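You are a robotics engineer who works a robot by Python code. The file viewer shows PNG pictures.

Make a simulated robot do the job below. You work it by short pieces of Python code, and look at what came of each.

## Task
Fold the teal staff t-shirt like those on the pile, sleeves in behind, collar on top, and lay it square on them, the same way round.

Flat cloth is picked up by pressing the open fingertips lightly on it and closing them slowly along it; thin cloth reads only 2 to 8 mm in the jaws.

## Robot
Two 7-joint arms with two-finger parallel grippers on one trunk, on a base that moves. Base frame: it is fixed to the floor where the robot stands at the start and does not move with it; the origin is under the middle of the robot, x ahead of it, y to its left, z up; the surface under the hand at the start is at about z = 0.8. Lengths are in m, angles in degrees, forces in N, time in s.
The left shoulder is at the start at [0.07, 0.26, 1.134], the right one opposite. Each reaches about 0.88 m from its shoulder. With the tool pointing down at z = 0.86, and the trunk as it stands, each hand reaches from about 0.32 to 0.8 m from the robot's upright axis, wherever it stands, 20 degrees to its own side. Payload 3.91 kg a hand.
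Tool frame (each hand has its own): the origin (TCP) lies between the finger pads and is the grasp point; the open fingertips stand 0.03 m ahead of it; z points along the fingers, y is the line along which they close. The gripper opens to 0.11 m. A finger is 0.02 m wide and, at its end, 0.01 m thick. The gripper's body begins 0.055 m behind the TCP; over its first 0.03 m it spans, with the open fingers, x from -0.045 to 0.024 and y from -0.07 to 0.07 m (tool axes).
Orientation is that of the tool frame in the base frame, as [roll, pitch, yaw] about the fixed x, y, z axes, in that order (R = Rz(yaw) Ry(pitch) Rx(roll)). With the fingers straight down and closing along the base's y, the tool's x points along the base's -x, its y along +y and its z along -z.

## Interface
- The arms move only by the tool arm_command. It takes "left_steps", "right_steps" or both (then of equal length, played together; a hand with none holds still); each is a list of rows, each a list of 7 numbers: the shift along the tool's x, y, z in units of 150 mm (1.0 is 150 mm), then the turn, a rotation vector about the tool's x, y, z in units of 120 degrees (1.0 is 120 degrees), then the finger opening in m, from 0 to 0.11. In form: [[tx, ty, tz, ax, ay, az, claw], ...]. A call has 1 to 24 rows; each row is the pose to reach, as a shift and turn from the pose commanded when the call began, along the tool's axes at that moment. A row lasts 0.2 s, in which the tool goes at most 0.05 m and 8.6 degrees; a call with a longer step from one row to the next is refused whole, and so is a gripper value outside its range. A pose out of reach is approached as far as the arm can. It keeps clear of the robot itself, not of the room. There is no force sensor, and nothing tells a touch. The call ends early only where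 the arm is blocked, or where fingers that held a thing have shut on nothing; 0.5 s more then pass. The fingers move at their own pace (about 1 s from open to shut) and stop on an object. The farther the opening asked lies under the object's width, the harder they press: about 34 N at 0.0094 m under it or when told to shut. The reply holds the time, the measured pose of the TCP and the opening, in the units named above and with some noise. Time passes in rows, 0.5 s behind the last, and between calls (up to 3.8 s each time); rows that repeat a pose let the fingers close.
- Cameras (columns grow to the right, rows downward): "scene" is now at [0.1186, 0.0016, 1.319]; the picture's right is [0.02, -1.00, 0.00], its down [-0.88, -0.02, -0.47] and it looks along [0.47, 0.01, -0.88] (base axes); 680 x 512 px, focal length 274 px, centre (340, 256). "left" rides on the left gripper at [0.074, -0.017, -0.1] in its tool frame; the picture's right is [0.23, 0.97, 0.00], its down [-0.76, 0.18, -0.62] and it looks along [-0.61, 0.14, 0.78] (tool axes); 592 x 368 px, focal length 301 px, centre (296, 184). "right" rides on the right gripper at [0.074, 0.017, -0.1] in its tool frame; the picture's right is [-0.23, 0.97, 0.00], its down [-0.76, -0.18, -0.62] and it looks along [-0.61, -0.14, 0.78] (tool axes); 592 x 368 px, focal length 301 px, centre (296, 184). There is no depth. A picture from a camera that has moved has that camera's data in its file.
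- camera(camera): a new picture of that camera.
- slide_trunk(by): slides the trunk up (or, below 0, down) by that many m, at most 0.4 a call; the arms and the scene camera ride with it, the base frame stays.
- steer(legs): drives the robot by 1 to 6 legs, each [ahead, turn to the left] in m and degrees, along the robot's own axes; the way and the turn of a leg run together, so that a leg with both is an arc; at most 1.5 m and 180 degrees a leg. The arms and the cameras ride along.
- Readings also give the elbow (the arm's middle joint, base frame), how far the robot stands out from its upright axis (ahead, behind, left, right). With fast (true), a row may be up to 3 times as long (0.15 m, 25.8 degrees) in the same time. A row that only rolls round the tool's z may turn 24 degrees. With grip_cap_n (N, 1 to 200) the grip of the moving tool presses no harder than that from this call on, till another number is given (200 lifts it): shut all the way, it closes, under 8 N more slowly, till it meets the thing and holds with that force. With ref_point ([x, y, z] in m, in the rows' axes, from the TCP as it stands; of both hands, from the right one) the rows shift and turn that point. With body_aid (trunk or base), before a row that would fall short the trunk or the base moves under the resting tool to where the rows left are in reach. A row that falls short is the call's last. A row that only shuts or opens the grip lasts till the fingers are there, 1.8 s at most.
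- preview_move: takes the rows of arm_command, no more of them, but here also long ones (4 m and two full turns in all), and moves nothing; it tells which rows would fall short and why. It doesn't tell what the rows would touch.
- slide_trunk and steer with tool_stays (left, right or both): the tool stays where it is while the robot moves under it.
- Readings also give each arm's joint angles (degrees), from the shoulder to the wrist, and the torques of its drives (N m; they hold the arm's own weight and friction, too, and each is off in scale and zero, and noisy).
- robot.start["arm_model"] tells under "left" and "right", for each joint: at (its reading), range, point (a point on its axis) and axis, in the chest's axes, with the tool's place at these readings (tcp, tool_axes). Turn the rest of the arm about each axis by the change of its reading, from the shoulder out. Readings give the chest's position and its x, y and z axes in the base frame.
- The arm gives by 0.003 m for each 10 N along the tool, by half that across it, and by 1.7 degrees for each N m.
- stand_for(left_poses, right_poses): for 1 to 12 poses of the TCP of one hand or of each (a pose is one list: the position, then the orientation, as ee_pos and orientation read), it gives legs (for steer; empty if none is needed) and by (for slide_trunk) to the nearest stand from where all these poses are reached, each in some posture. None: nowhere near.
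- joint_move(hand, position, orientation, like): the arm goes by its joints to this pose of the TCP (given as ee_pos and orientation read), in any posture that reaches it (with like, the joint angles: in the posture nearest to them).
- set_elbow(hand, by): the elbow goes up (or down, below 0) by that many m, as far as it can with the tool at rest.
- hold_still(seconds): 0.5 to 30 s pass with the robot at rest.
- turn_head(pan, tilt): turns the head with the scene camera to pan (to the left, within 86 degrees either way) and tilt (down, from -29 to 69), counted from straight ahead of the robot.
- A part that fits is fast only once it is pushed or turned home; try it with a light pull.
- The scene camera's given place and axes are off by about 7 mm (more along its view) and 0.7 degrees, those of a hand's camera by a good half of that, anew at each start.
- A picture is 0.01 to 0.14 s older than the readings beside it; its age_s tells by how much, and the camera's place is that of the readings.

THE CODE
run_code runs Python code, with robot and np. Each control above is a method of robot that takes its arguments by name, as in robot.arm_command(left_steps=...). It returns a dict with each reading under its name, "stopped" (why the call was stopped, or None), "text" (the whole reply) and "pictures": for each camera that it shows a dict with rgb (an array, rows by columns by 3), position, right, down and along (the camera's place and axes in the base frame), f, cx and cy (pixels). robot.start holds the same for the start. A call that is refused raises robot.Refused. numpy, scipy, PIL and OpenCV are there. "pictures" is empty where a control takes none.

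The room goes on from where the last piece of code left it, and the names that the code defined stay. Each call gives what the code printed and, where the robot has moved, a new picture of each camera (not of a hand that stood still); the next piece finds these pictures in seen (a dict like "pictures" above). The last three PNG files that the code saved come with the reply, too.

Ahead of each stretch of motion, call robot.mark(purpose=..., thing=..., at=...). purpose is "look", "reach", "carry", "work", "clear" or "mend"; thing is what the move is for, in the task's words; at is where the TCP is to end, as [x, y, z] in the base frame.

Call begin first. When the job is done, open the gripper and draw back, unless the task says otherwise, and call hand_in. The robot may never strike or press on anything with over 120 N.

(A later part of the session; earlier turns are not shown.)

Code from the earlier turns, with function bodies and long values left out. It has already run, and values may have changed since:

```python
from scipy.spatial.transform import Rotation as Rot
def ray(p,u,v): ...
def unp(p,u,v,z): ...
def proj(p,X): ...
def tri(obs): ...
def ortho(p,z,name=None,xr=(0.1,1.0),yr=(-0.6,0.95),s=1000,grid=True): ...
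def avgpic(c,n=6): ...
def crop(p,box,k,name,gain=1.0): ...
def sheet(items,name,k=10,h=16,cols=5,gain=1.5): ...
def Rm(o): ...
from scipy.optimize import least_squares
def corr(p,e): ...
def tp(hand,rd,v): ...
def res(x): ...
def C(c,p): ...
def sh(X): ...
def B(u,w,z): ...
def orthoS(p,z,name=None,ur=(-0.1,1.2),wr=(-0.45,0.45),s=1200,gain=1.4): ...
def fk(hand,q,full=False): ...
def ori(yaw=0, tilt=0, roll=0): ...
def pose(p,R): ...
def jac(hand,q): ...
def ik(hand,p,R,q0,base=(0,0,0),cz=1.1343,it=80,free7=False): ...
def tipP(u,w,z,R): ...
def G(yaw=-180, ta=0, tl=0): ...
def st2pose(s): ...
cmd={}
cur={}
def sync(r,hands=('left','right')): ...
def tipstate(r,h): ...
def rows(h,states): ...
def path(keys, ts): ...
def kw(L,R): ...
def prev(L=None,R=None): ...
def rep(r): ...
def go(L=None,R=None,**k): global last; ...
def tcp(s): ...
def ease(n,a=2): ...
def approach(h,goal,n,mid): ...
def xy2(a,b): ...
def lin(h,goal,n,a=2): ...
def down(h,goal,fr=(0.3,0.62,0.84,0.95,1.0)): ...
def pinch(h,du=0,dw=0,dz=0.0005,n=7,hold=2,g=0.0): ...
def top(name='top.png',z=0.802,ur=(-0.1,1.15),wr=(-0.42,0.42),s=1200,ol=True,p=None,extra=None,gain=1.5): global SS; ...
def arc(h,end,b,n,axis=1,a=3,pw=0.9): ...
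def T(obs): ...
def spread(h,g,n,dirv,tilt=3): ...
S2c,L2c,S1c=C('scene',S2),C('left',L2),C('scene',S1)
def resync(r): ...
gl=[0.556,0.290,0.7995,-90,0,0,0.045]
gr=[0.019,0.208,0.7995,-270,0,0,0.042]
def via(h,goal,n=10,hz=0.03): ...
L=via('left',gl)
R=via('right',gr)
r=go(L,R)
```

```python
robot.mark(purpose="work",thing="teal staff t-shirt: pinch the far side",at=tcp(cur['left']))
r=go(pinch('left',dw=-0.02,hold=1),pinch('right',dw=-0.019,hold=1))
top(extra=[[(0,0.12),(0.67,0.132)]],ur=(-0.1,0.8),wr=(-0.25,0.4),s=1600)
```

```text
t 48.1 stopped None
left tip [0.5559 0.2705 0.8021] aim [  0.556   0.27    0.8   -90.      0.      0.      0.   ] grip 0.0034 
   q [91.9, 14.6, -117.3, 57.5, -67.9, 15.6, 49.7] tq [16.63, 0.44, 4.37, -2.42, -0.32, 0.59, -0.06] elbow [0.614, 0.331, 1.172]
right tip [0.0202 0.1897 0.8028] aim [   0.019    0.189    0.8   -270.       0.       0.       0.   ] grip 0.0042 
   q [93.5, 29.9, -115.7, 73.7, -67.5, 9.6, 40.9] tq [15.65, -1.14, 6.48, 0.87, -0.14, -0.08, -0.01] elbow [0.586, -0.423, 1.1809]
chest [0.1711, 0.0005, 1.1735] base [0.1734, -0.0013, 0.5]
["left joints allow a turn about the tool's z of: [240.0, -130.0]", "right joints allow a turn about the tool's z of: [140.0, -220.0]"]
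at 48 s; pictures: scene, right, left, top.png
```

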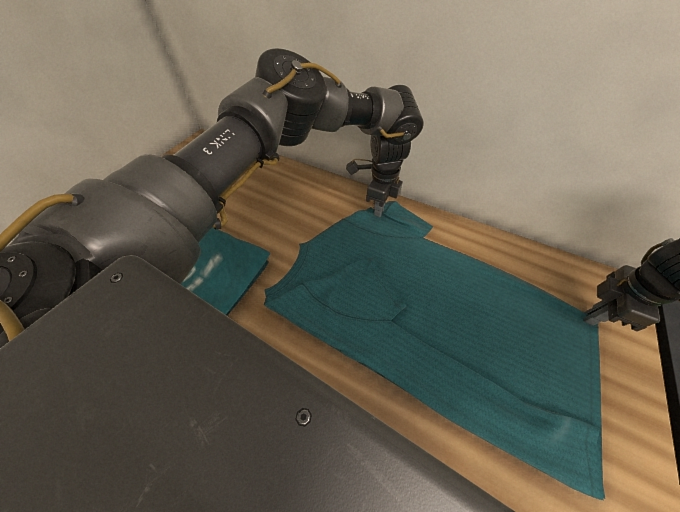

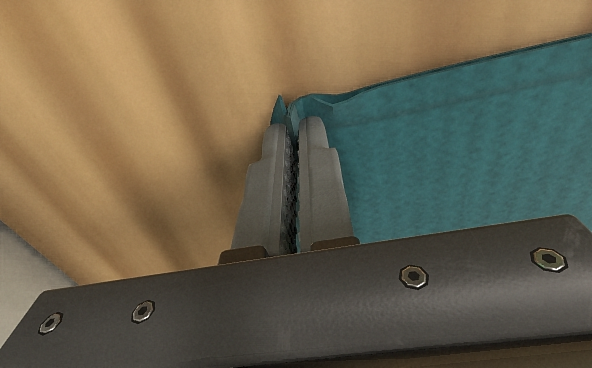

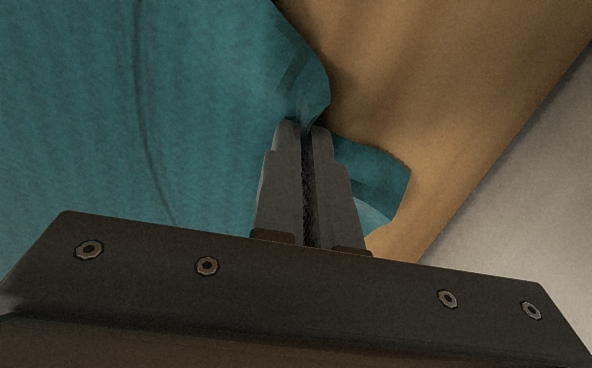

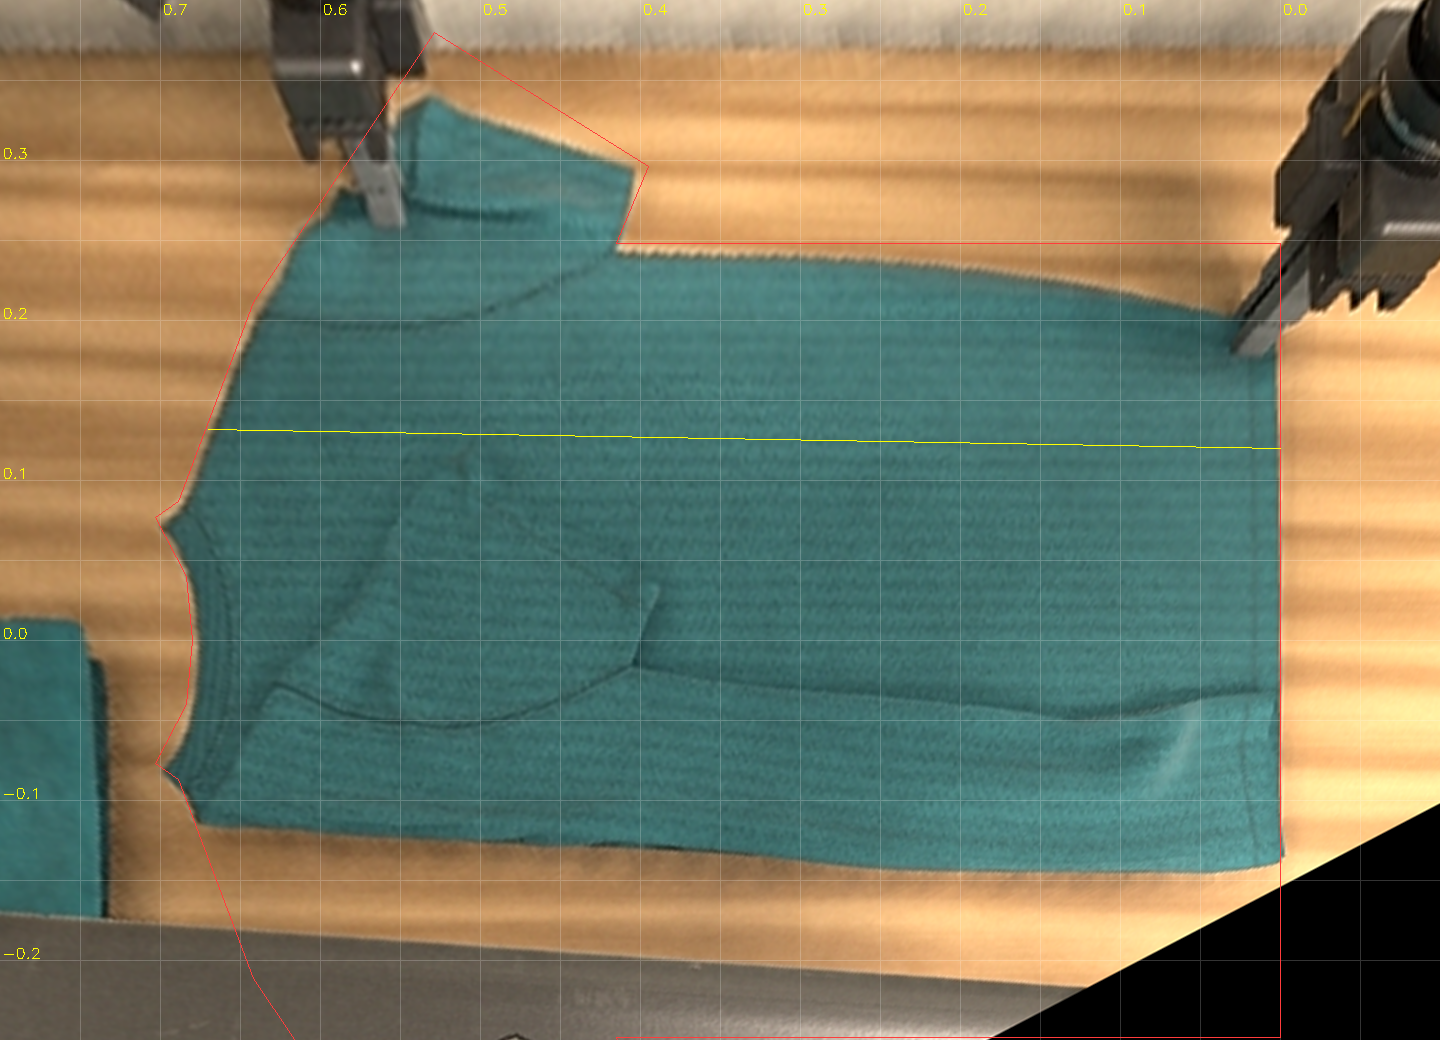

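```python
el=[0.558,0.022,0.832,-90,36,0,0];er=[0.017,0.078,0.826,-270,36,0,0]
L=path([cur['left'],[0.556,0.262,0.835,-90,1,0,0],[0.557,0.218,0.89,-90,6,0,0],[0.558,0.132,0.927,-90,18,0,0],[0.558,0.05,0.884,-90,30,0,0],el],[0,2,5,9,13,17])
R=path([cur['right'],[0.019,0.185,0.818,-270,1,0,0],[0.018,0.164,0.845,-270,6,0,0],[0.017,0.124,0.861,-270,18,0,0],[0.017,0.088,0.843,-270,30,0,0],er],[0,2,5,9,13,17])
prev(L,R)
robot.mark(purpose="work",thing="teal staff t-shirt: fold the far side and sleeve in",at=tcp(el))
r=go(L,R)
top(extra=[[(0,0.12),(0.67,0.132)]],ur=(-0.1,0.8),wr=(-0.25,0.4),s=1600)
```

```text
left hand would fall short: row 13, 14, 15, 16, 17 (row 13: joint 3, 4 at its end (1 is at the shoulder); short by 0.018 m and 2.0 degrees; the last pose is in reach with the trunk moved by 0.05 m; with body_aid the robot looks for a place from which the rows are in reach)
t 51.6 stopped None
left tip [0.5581 0.063  0.893 ] aim [  0.558   0.022   0.832 -90.     36.      0.      0.   ] grip 0.0034 
   q [123.2, 8.0, -146.6, 143.8, -46.8, -36.7, 121.5] tq [13.95, 0.91, 2.99, 0.35, -1.03, -0.3, 0.08] elbow [0.57, 0.298, 1.359]
right tip [0.0178 0.088  0.8424] aim [   0.017    0.078    0.826 -270.      36.       0.       0.   ] grip 0.0039 
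   q [95.0, 55.4, -114.4, 128.3, -57.6, -37.1, 60.6] tq [12.45, -1.45, 8.73, 2.0, 0.86, -0.59, -0.11] elbow [0.483, -0.554, 1.183]
chest [0.1723, 0.0005, 1.1744] base [0.1734, -0.0013, 0.5]
['left hand out of reach, approached as far as the arm can: row 13 (row 13: joint 3, 4 at its end (1 is at the shoulder); short by 0.018 m and 2.0 degrees)', "left joints allow a turn about the tool's z of: [290.0, -50.0]", "right joints allow a turn about the tool's z of: [110.0, -230.0]"]
at 53 s; pictures: scene, right, left, top.png
```

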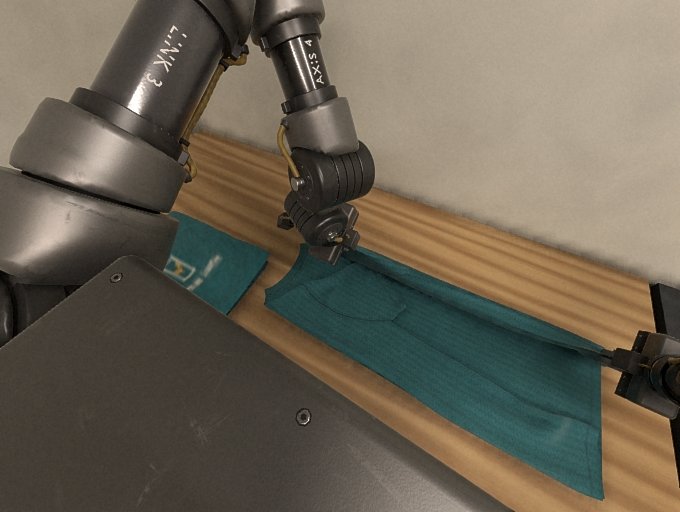

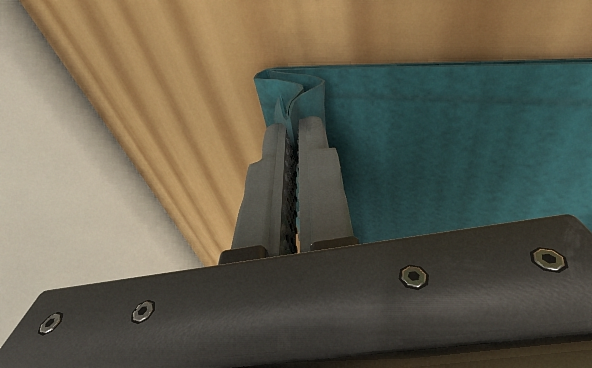

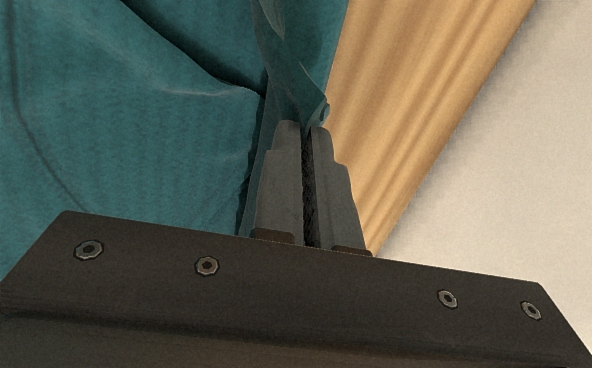

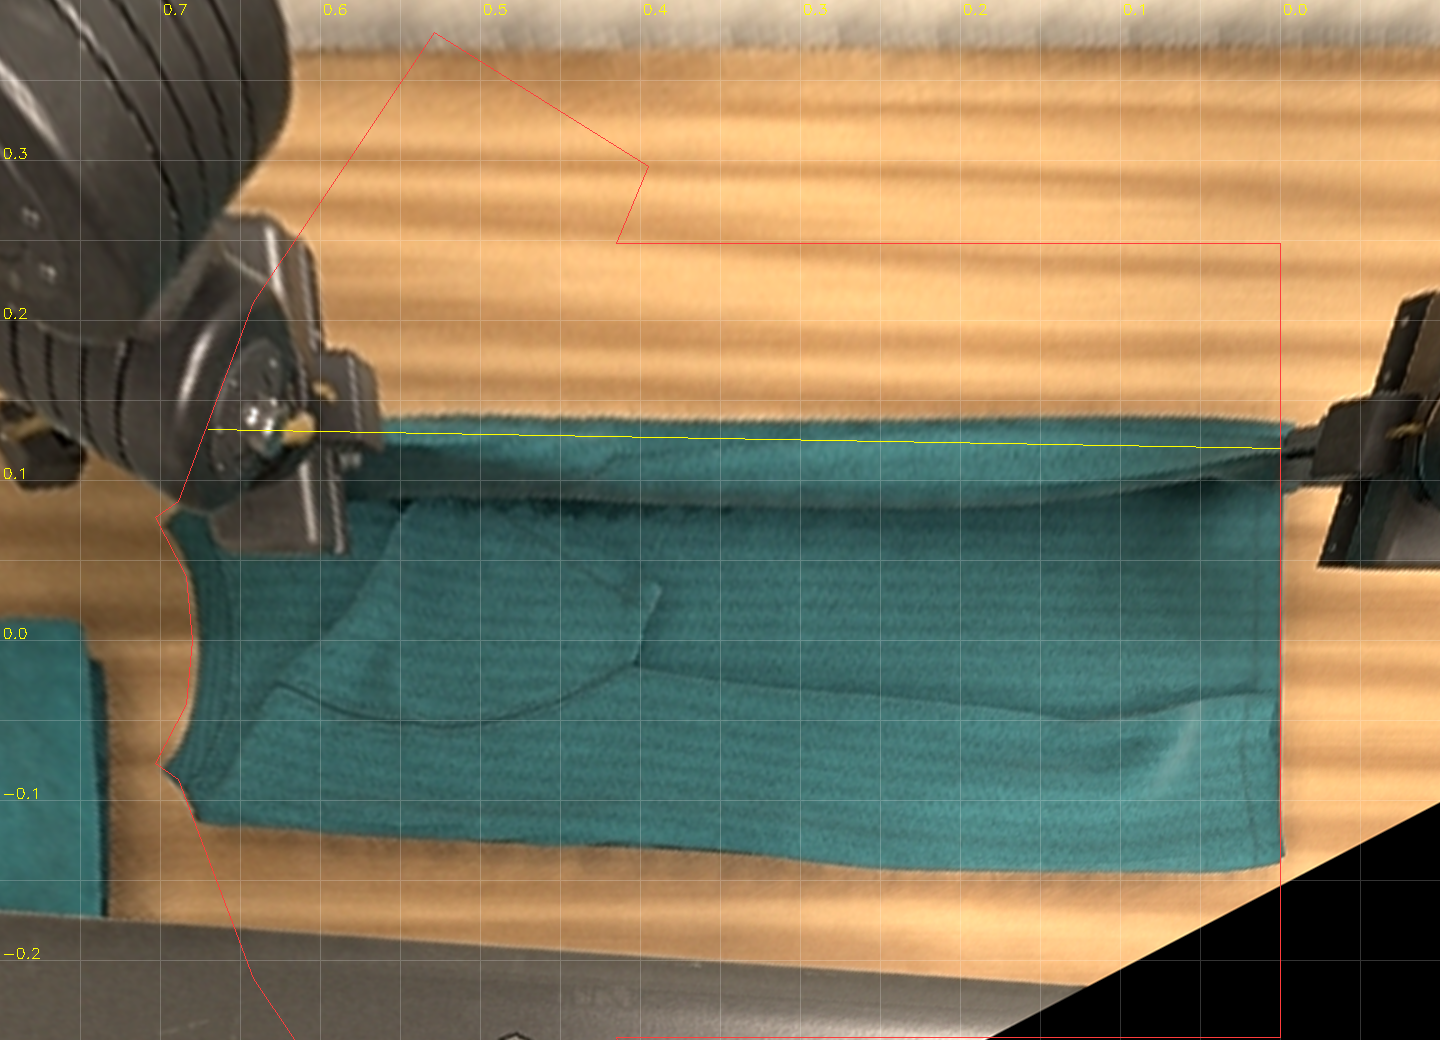

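```python
robot.mark(purpose="work",thing="teal staff t-shirt: fold the far side and sleeve in",at=tcp(el))
r=robot.slide_trunk(by=0.16,tool_stays='both');resync(r);last=r
cur['left'][6]=0;cur['right'][6]=0;rep(r)
def ok(L=None,R=None):
    t=robot.preview_move(**kw(L,R))['text'];print(t);return t.strip()=='every row is in reach'
el=[0.558,0.018,0.832,-90,36,0,0];er=[0.017,0.070,0.826,-270,36,0,0]
L=path([cur['left'],[0.558,0.036,0.866,-90,33,0,0],el],[0,3,7]);R=path([cur['right'],[0.017,0.078,0.835,-270,33,0,0],er],[0,3,7])
if ok(L,R):
    r=go(L,R)
    top(extra=[[(0,0.12),(0.67,0.132)]],ur=(-0.1,0.8),wr=(-0.25,0.4),s=1600)
```

```text
t 55.5 stopped None
left tip [0.5577 0.0632 0.8927] aim [  0.5577   0.0632   0.8927 -90.208   27.9002   0.003    0.    ] grip 0.0034 
   q [94.1, 11.5, -146.9, 127.0, -49.6, -52.8, 111.7] tq [15.55, 0.56, 3.7, 2.36, -0.65, -0.32, -0.03] elbow [0.616, 0.321, 1.332]
right tip [0.0169 0.0881 0.8413] aim [   0.0169    0.0881    0.8413 -269.9847   29.9       0.0088    0.    ] grip 0.0039 
   q [71.7, 51.8, -118.1, 110.2, -24.9, -44.3, 33.0] tq [13.12, 3.09, 8.5, 4.12, 1.13, -0.33, 0.01] elbow [0.482, -0.539, 1.237]
chest [0.1722, 0.0001, 1.3313] base [0.1734, -0.0013, 0.5]
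left hand would fall short: row 6, 7 (row 6: joint 3, 5 at its end (1 is at the shoulder); short by 0.008 m and 1.0 degrees; another posture of the arm reaches the last pose; with body_aid the robot looks for a place from which the rows are in reach)
at 56 s; pictures: scene
```

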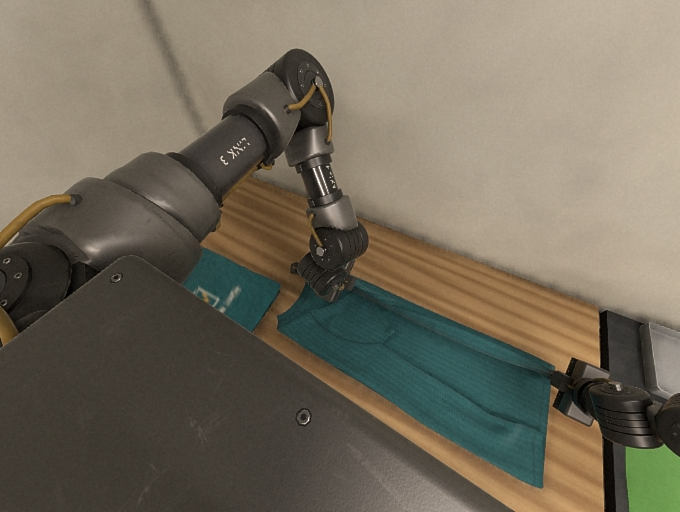

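```python
for ta in (28,24,20):
    el=[0.558,0.018,0.832,-90,ta,0,0]
    L=path([cur['left'],[0.558,0.036,0.866,-90,(28+ta)/2,0,0],el],[0,3,7])
    if ok(L,R):
        r=go(L,R)
        top(extra=[[(0,0.12),(0.67,0.132)]],ur=(-0.1,0.8),wr=(-0.25,0.4),s=1600);break
```

```text
every row is in reach
t 57.8 stopped None
left tip [0.5581 0.0177 0.8326] aim [  0.558   0.018   0.832 -90.     28.      0.      0.   ] grip 0.0034 
   q [75.3, 17.8, -134.9, 122.8, -64.8, -64.1, 112.4] tq [14.33, 1.2, 4.6, 4.67, -0.43, -0.58, -0.04] elbow [0.59, 0.357, 1.219]
right tip [0.0169 0.0696 0.8269] aim [   0.017    0.07     0.826 -270.      36.       0.       0.   ] grip 0.0039 
   q [64.7, 54.1, -121.5, 111.6, -2.4, -50.4, 16.5] tq [11.24, 3.35, 7.25, 4.55, 1.53, -0.34, -0.13] elbow [0.457, -0.55, 1.215]
chest [0.1719, 0.0005, 1.3336] base [0.1734, -0.0013, 0.5]
["left joints allow a turn about the tool's z of: [290.0, -70.0]", "right joints allow a turn about the tool's z of: [170.0, -200.0]"]
at 58 s; pictures: scene, right, left, top.png
```

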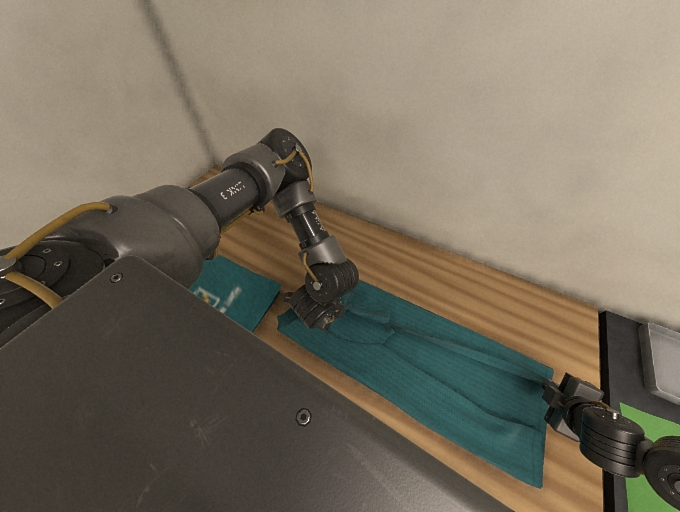

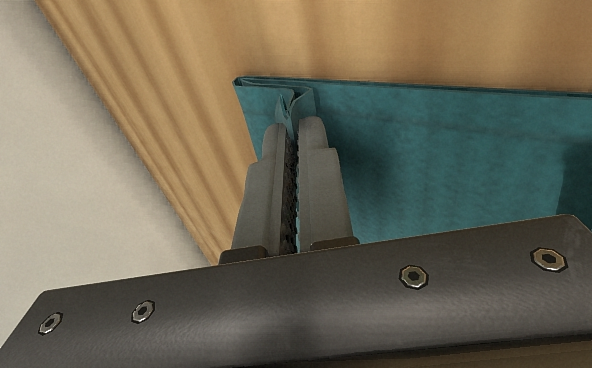

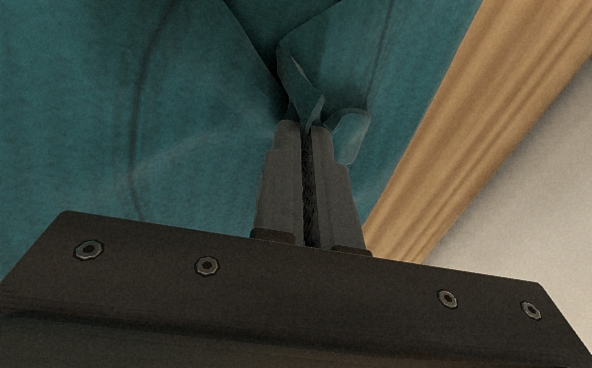

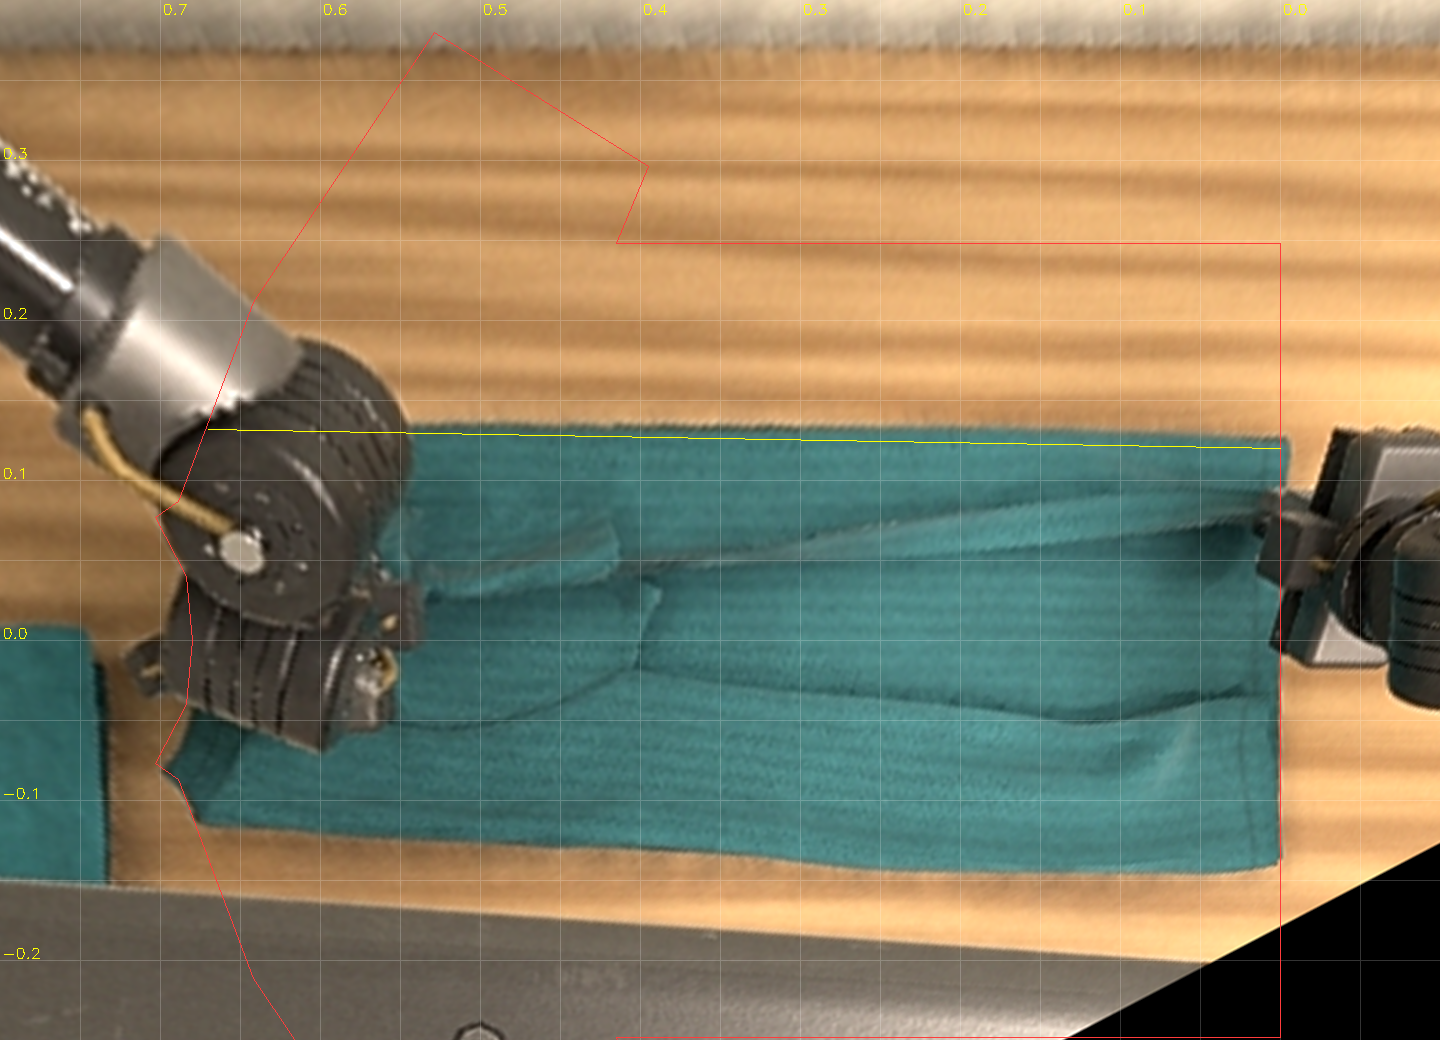

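```python
el=[0.558,-0.02,0.91,-90,3,0,0.04];er=[0.017,0.02,0.91,-270,3,0,0.04]
L=path([cur['left'],[0.558,0.010,0.83,-90,26,0,0.014],[0.558,-0.012,0.832,-90,20,0,0.03],[0.558,-0.03,0.85,-90,12,0,0.04],el],[0,2,5,8,12])
R=path([cur['right'],[0.017,0.060,0.825,-270,33,0,0.014],[0.017,0.038,0.827,-270,24,0,0.03],[0.017,0.02,0.845,-270,14,0,0.04],er],[0,2,5,8,12])
robot.mark(purpose="clear",thing="teal staff t-shirt: let go of the far side",at=tcp(el))
if ok(L,R):
    r=go(L,R)
    top(extra=[[(0,0.12),(0.67,0.132)]],ur=(-0.1,0.8),wr=(-0.25,0.25),s=1800,ol=False)
```

```text
every row is in reach
t 60.7 stopped None
left tip [ 0.5582 -0.0204  0.9109] aim [  0.558  -0.02    0.91  -90.      3.      0.      0.04 ] grip 0.0387 
   q [87.3, 27.2, -121.9, 131.0, -66.0, -26.0, 104.0] tq [14.43, 0.54, 5.9, 2.13, 0.01, 0.21, -0.08] elbow [0.588, 0.412, 1.304]
right tip [0.0164 0.0196 0.9114] aim [   0.017    0.02     0.91  -270.       3.       0.       0.04 ] grip 0.0411 
   q [87.0, 48.6, -115.8, 115.5, -63.5, -16.2, 59.8] tq [13.85, -1.4, 8.66, 2.06, 0.25, -0.16, -0.04] elbow [0.514, -0.524, 1.309]
chest [0.1721, -0.0, 1.3362] base [0.1734, -0.0013, 0.5]
["left joints allow a turn about the tool's z of: [270.0, -60.0]", "right joints allow a turn about the tool's z of: [110.0, -230.0]"]
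at 61 s; pictures: scene, right, left, top.png
```

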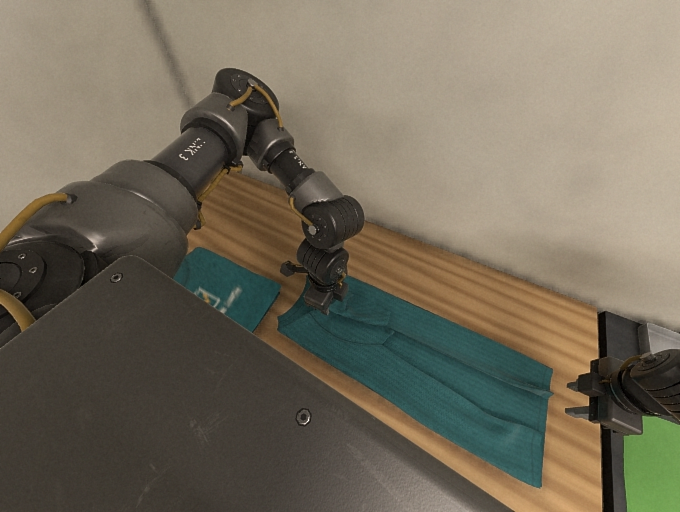

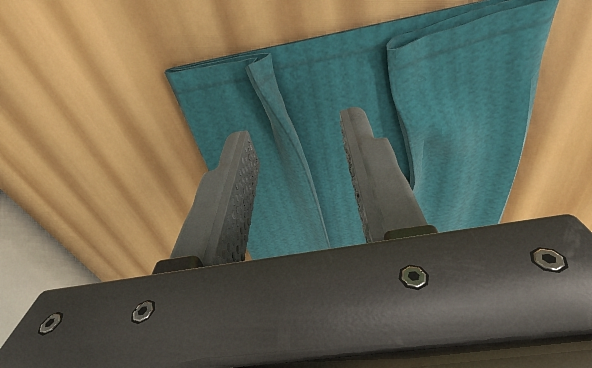

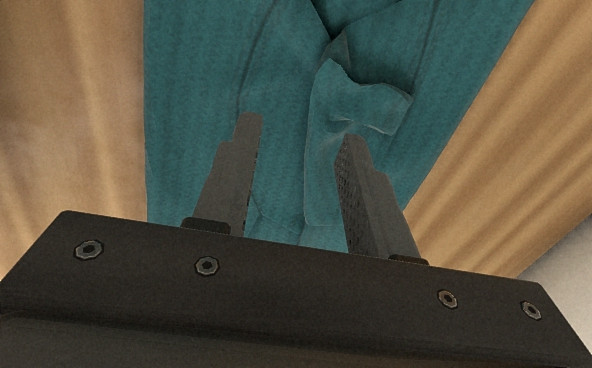

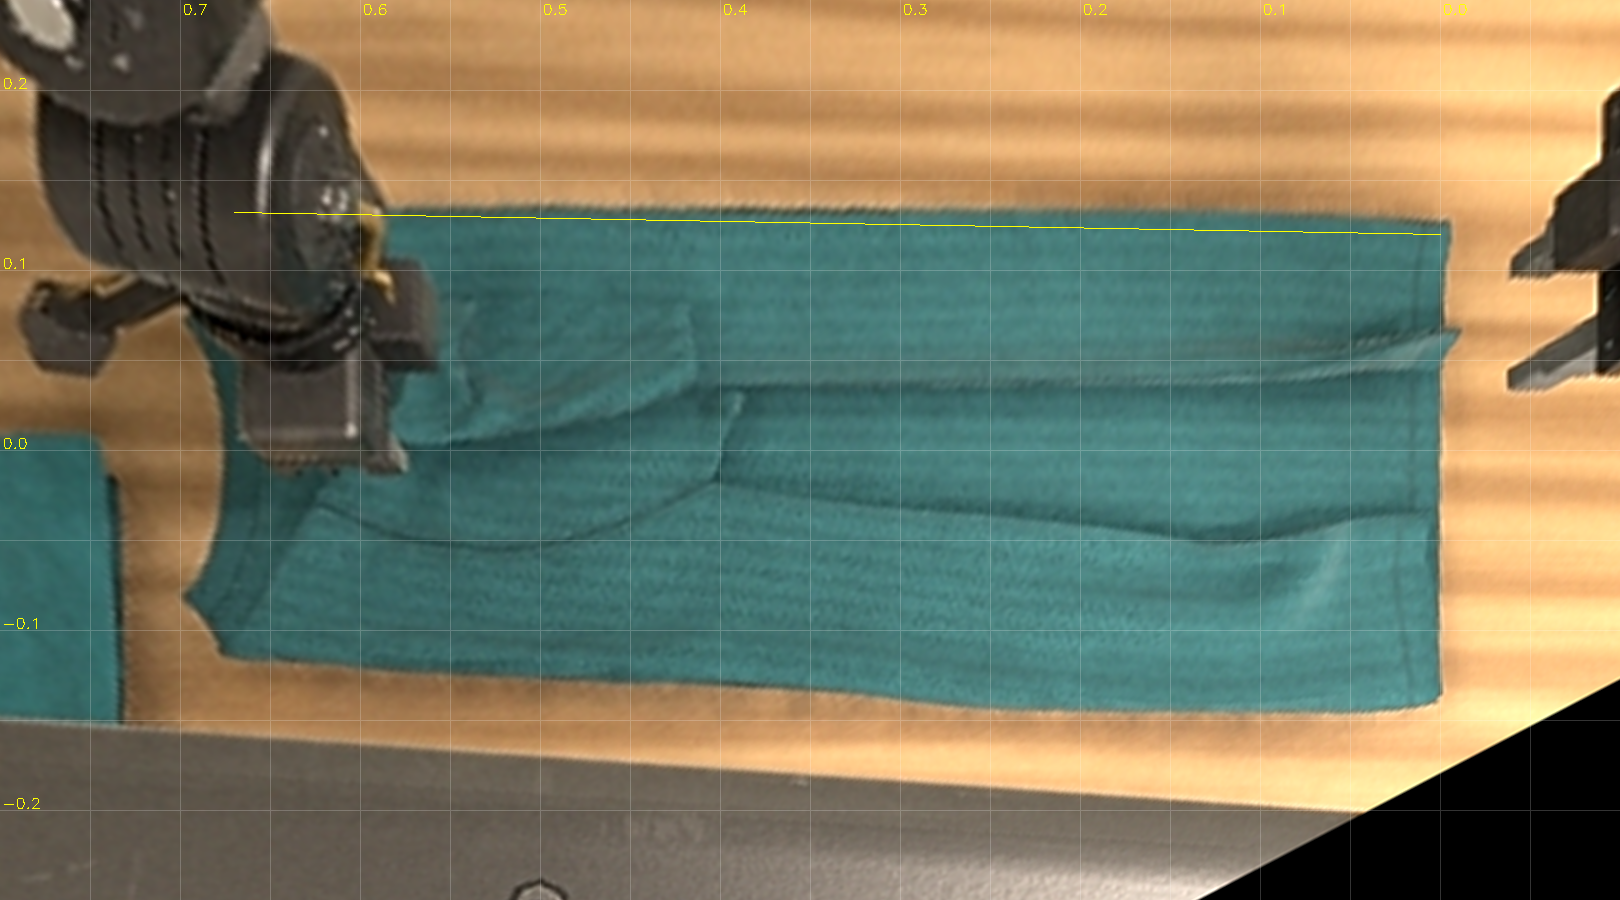

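```python
L5=C('left',avgpic('left',4));R5=C('right',avgpic('right',4));S5=SS
top('t1.png',z=0.815,p=L5,ur=(0.35,0.68),wr=(-0.17,0.17),s=3000,ol=False,gain=2.0)
top('t2.png',z=0.808,p=R5,ur=(-0.04,0.25),wr=(-0.17,0.17),s=3000,ol=False,gain=1.7)
```

```text
at 61 s; pictures: t1.png, t2.png
```

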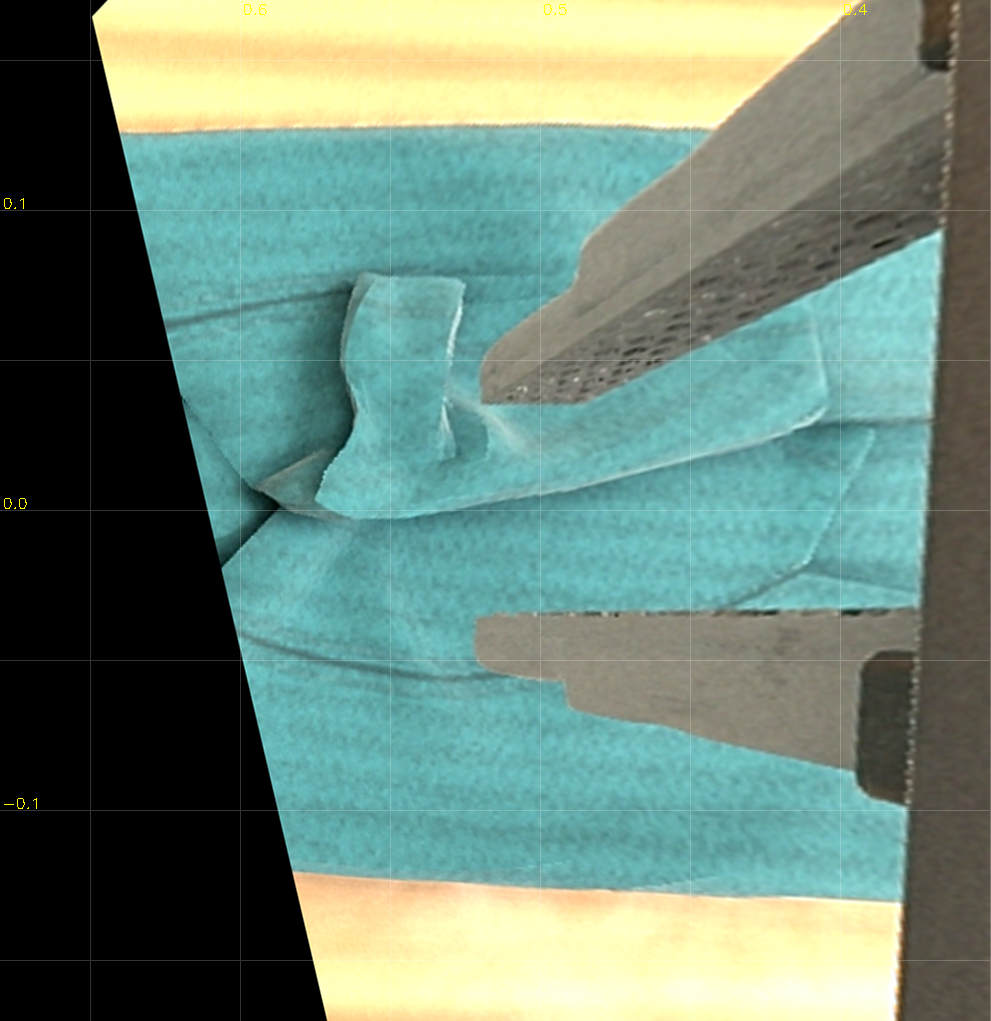

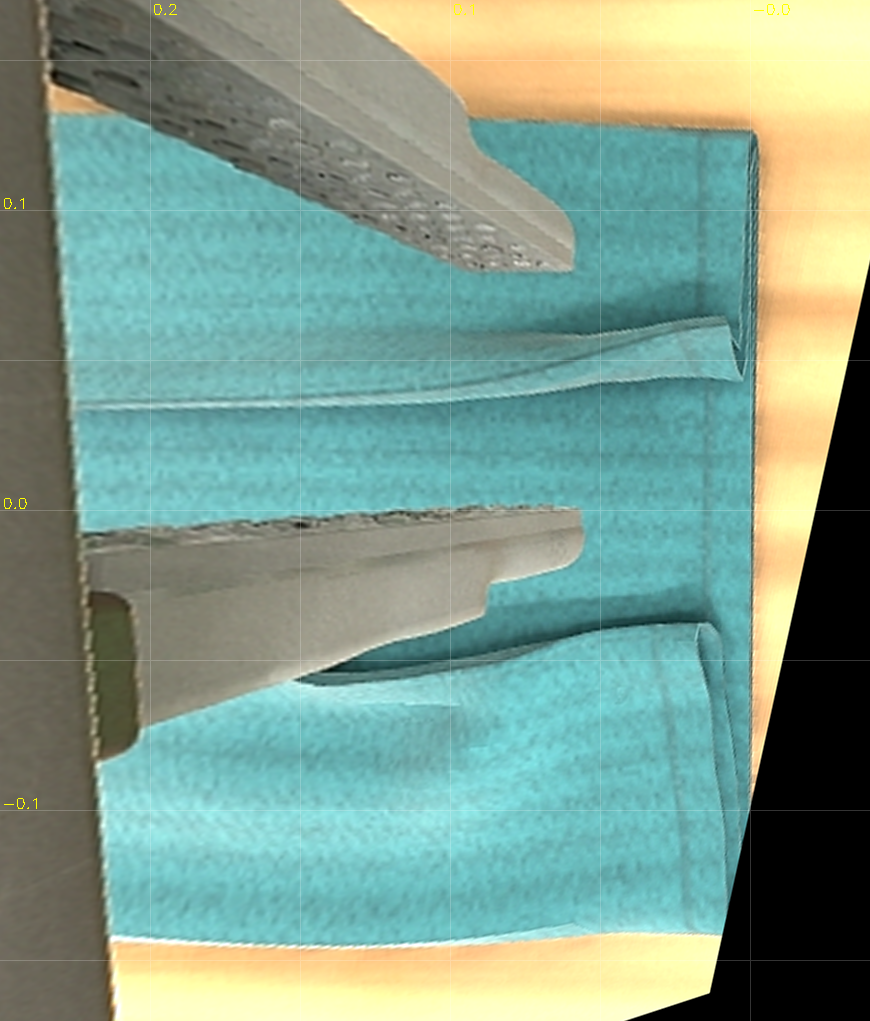

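```python
L=path([cur['left'],[0.545,0.075,0.87,-90,-2,0,0.012],[0.542,0.106,0.833,-90,-3,0,0.0],[0.542,0.102,0.814,-90,-3,0,0.0],[0.542,0.065,0.813,-90,-3,0,0],[0.542,0.030,0.812,-90,-3,0,0],[0.542,0.026,0.8052,-90,-3,0,0]],[0,4,7,9,11,14,16])
R=path([cur['right'],[0.02,0.075,0.875,-270,-2,0,0.015],[0.022,0.094,0.84,-270,-3,0,0.0],[0.022,0.094,0.815,-270,-3,0,0.0],[0.022,0.094,0.8035,-270,-3,0,0.0]],[0,6,10,13,16])
robot.mark(purpose="mend",thing="teal staff t-shirt: smooth the turned-back far sleeve and hem corner",at=tcp(L[-1]))
if ok(L,R): r=go(L,R)
```

```text
every row is in reach
t 64.3 stopped None
left tip [0.5421 0.026  0.8072] aim [  0.542    0.026    0.8052 -90.      -3.       0.       0.    ] grip 0.0 
   q [76.1, 24.5, -121.8, 103.3, -56.0, -17.8, 80.5] tq [14.01, 0.13, 6.13, 2.18, -0.08, 0.33, 0.02] elbow [0.581, 0.395, 1.234]
right tip [0.0223 0.0936 0.8055] aim [   0.022     0.094     0.8035 -270.       -3.        0.        0.    ] grip 0.0 
   q [76.4, 33.6, -117.7, 80.3, -55.4, -3.6, 43.6] tq [15.89, 0.52, 7.17, 1.75, 0.29, -0.1, -0.04] elbow [0.561, -0.445, 1.243]
chest [0.1717, 0.0002, 1.3345] base [0.1734, -0.0013, 0.5]
["left joints allow a turn about the tool's z of: [260.0, -100.0]", "right joints allow a turn about the tool's z of: [140.0, -230.0]"]
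at 64 s; pictures: scene, right, left
```

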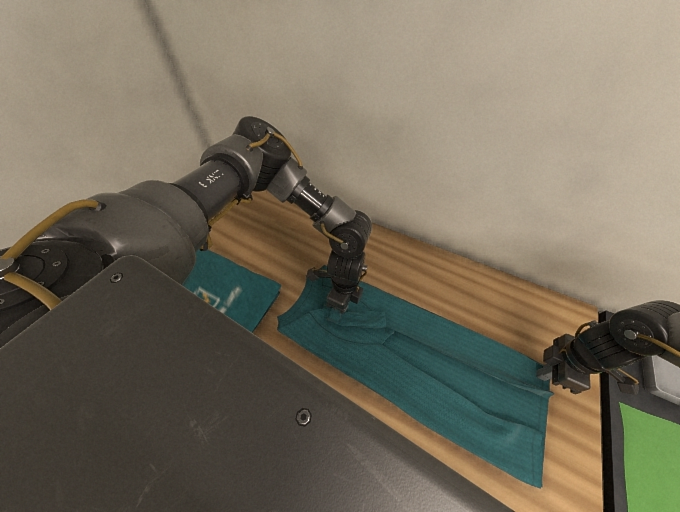

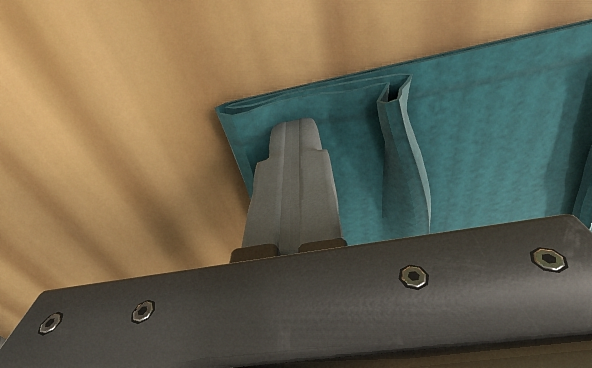

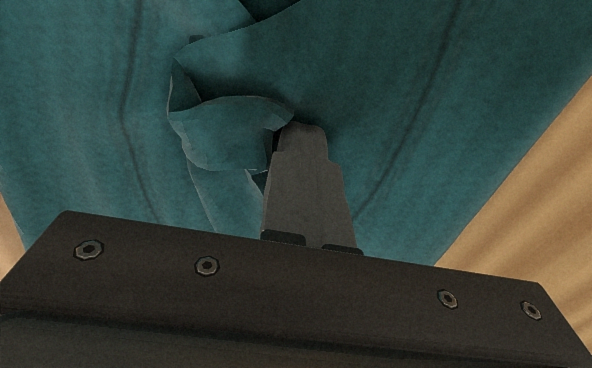

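```python
L=spread('left',0.11,10,(0,-1));R=spread('right',0.085,10,(0,-1))
el=[0.54,-0.02,0.93,-90,0,0,0.11];er=[0.05,0.02,0.93,-270,0,0,0.085]
L=np.vstack([L,path([L[-1],L[-1]+[0,0,0.025,0,0,0,0],el],[0,2,6])]);R=np.vstack([R,path([R[-1],R[-1]+[0,0,0.025,0,0,0,0],er],[0,2,6])])
if ok(L,R):
    r=go(L,R)
    top(ur=(-0.1,0.8),wr=(-0.25,0.25),s=1800,ol=False)
```

```text
every row is in reach
t 68.2 stopped None
left tip [ 0.5401 -0.0204  0.9314] aim [  0.54  -0.02   0.93 -90.     0.     0.     0.11] grip 0.11 
   q [90.2, 25.2, -119.1, 130.6, -66.8, -18.3, 105.7] tq [13.62, -0.62, 5.94, 2.32, 0.06, 0.28, -0.11] elbow [0.594, 0.399, 1.321]
right tip [0.0499 0.0194 0.9314] aim [   0.05     0.02     0.93  -270.       0.       0.       0.085] grip 0.0848 
   q [90.0, 43.0, -115.1, 116.8, -67.4, -11.2, 67.6] tq [14.36, -1.57, 8.59, 1.74, 0.12, -0.08, -0.03] elbow [0.54, -0.496, 1.321]
chest [0.1717, 0.0003, 1.3347] base [0.1733, -0.0013, 0.5]
["left joints allow a turn about the tool's z of: [270.0, -60.0]", "right joints allow a turn about the tool's z of: [100.0, -240.0]"]
at 68 s; pictures: scene, right, left, top.png
```

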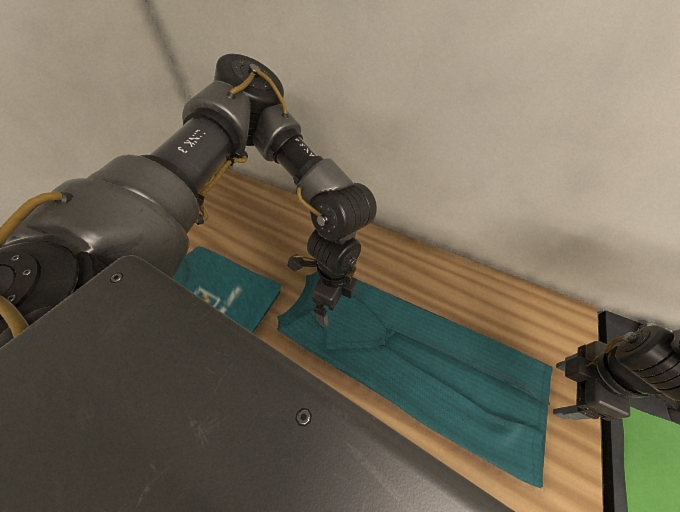

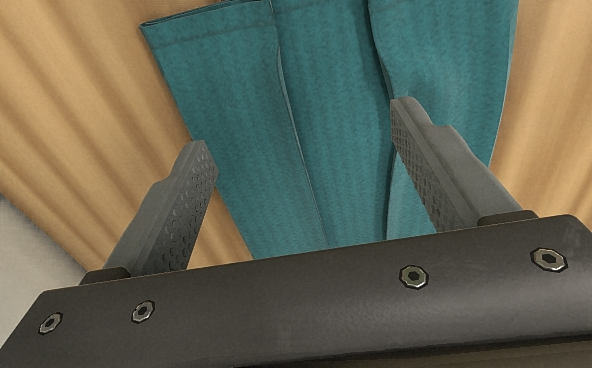

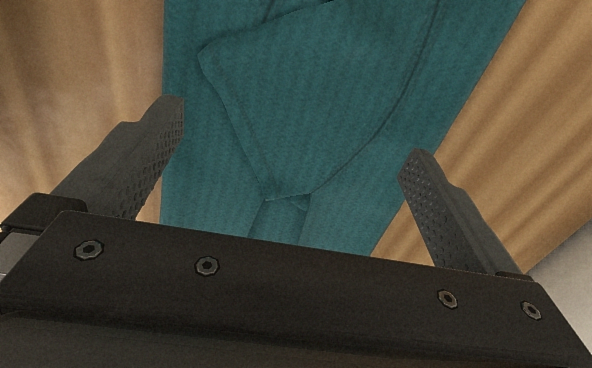

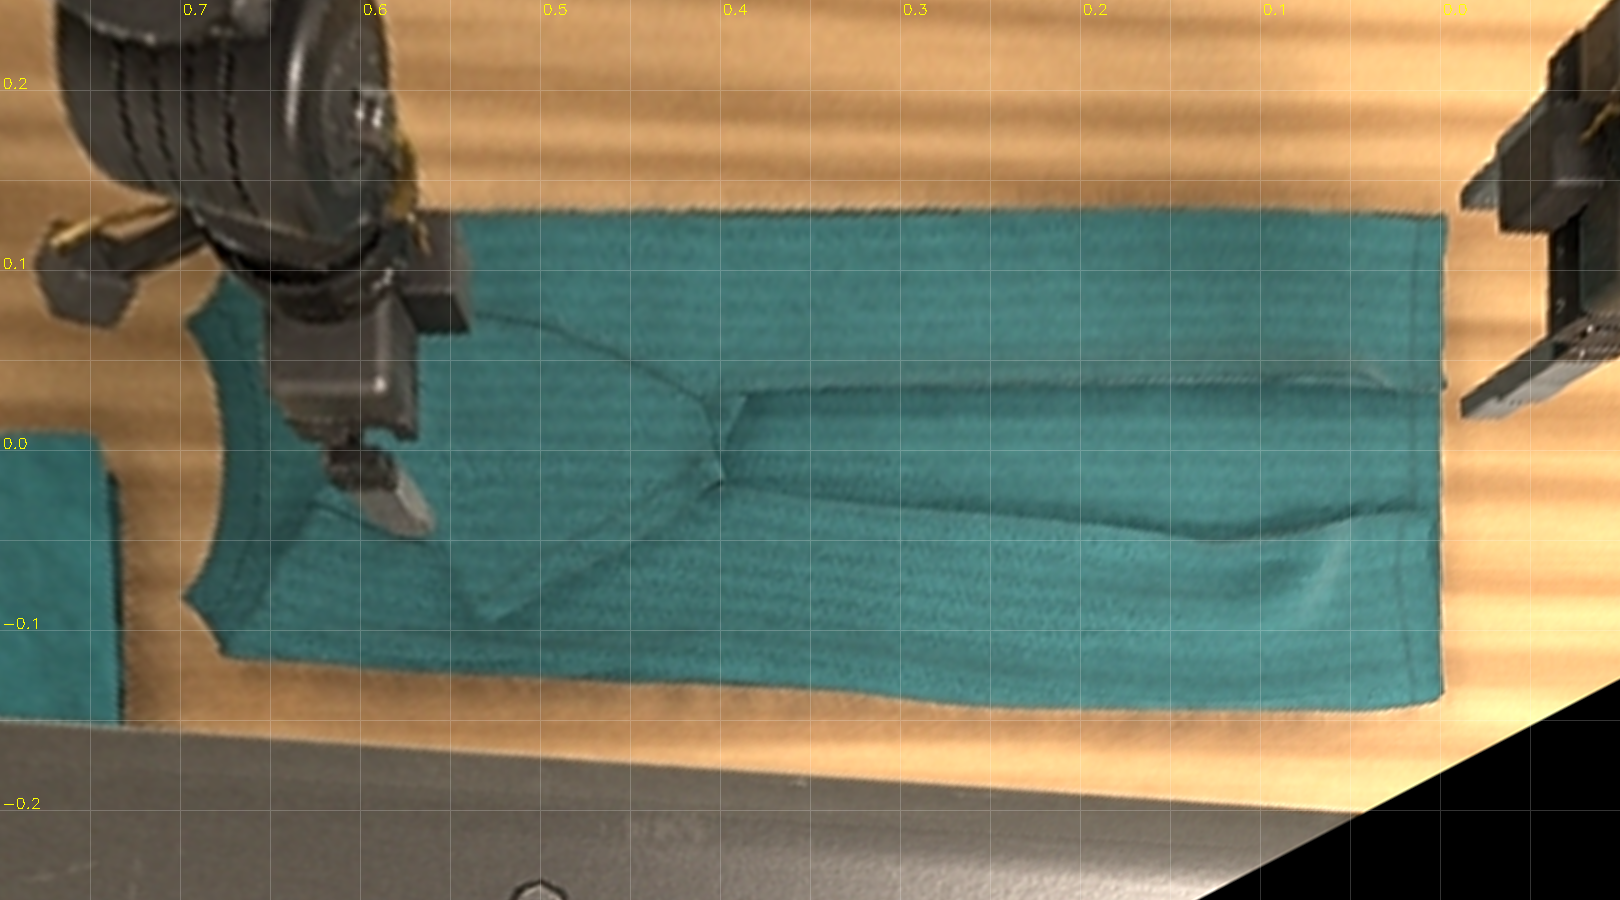

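```python
def curbase(r=None):
    r=r or last;ax=np.array(r['chest axes']);c=r['chest position']
    return (c[0],c[1],np.degrees(np.arctan2(ax[0][1],ax[0][0])),c[2])
def emu(s,b):
    p,R,g=st2pose(s);c=curbase()
    Rz=Rot.from_euler('z',c[2]-b[2],degrees=True)
    return Rz.apply(p-[b[0],b[1],b[3]])+[c[0],c[1],c[3]],Rz*R,g
def emurows(h,seq):
    p0,R0_=cmd[h];out=[];prev_=np.zeros(3)
    for s,b in seq:
        p,R,g=emu(s,b)
        rv=(R0_.inv()*R).as_rotvec();n=np.linalg.norm(rv)
        if n>1e-6:
            alt=rv*(1-2*np.pi/n)
            if np.linalg.norm(alt-prev_)<np.linalg.norm(rv-prev_): rv=alt
        prev_=rv
        out.append([float(v) for v in np.r_[R0_.inv().apply(p-p0)/0.15,np.degrees(rv)/120,g]])
    return out
def emuprev(seq):
    try:
        return robot.preview_move(left_steps=emurows('left',[(l,b) for l,r_,b in seq]),right_steps=emurows('right',[(r_,b) for l,r_,b in seq]))['text']
    except robot.Refused as e: return 'REFUSED '+str(e)
def hemseq(b,ta,drag,tl=-25,b2=None):
    b2=b2 or b;g=0.035
    def pr(u,z,tl_,bb): return ([u,0.113,z,-180,ta,tl_,g],[u,-0.122,z,-180,0,tl_,g],bb)
    f=0.345-drag
    return [([0.3,0.11,0.93,-135,ta/2,0,g],[0.03,-0.08,0.93,-225,0,0,g],b),pr(0.02,0.86,0,b),pr(0.02,0.80,0,b),pr(0.04,0.95,0,b),pr(f,1.11,0,b),pr(f,1.11,0,b2),pr(f+0.16,0.97,tl/2,b2),pr(f+0.29,0.83,tl,b2),pr(f+0.29,0.9,0,b2),pr(f+0.015,0.86,0,b2),pr(f+0.015,0.8,0,b2),pr(f+0.1,1.2,0,b2)]
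print(curbase())
for b,ta,drag in (((0.172,0,-28,1.2),20,0.3),((0.172,0,-28,1.25),25,0.3),((0.172,0,-35,1.3),25,0.3),((0.12,0.0,-30,1.2),25,0.3),((0.13,-0.08,-20,1.25),25,0.3),((0.13,-0.12,-15,1.334),25,0.3),((0.13,-0.15,0,1.25),25,0.3)):
    print(b,ta,drag,emuprev(hemseq(b,ta,drag)),'\n')
```

```text
(0.1717, 0.0003, np.float64(0.22918189575410042), 1.3347)
(0.172, 0, -28, 1.2) 20 0.3 right hand would fall short: row 8, 9 (row 8: the arm would meet the robot's body; short by 0.157 m and 12.0 degrees; another posture of the arm reaches the last pose; with body_aid the robot looks for a place from which the rows are in reach) 

(0.172, 0, -28, 1.25) 25 0.3 left hand would fall short: row 2 (row 2: the arm would meet the other arm; short by 0.024 m and 4.0 degrees; another posture of the arm reaches the last pose; with body_aid the robot looks for a place from which the rows are in reach)
right hand would fall short: row 3, 8, 9, 12 (row 3: the arm would meet the other arm; short by 0.06 m and 0.0 degrees; another posture of the arm reaches the last pose; with body_aid the robot looks for a place from which the rows are in reach) 

(0.172, 0, -35, 1.3) 25 0.3 right hand would fall short: row 8, 9 (row 8: joint 2, 5 at its end (1 is at the shoulder); short by 0.19 m and 15.0 degrees; another posture of the arm reaches the last pose; with body_aid the robot looks for a place from which the rows are in reach) 

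(0.12, 0.0, -30, 1.2) 25 0.3 right hand would fall short: row 8, 9, 12 (row 8: the arm would meet the robot's body; short by 0.171 m and 12.0 degrees; another posture of the arm reaches the last pose; with body_aid the robot looks for a place from which the rows are in reach) 

(0.13, -0.08, -20, 1.25) 25 0.3 right hand would fall short: row 8, 9 (row 8: joint 2, 5 at its end (1 is at the shoulder); short by 0.181 m and 13.0 degrees; another posture of the arm reaches the last pose; with body_aid the robot looks for a place from which the rows are in reach) 

(0.13, -0.12, -15, 1.334) 25 0.3 right hand would fall short: row 8, 9, 10 (row 8: joint 2, 5 at its end (1 is at the shoulder); short by 0.198 m and 15.0 degrees; another posture of the arm reaches the last pose; with body_aid the robot looks for a place from which the rows are in reach) 

(0.13, -0.15, 0, 1.25) 25 0.3 left hand would fall short: row 2, 3, 4, 5, 6, 7 (row 2: joint 2 at its end (1 is at the shoulder); short by 0.029 m and 5.0 degrees; another posture of the arm reaches the last pose; with body_aid the robot looks for a place from which the rows are in reach)
right hand would fall short: row 7, 8, 9 (row 7: the arm would meet the other arm; short by 0.215 m and 13.0 degrees; another posture of the arm reaches the last pose; with body_aid the robot looks for a place from which the rows are in reach)
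at 68 s; pictures: scene
```

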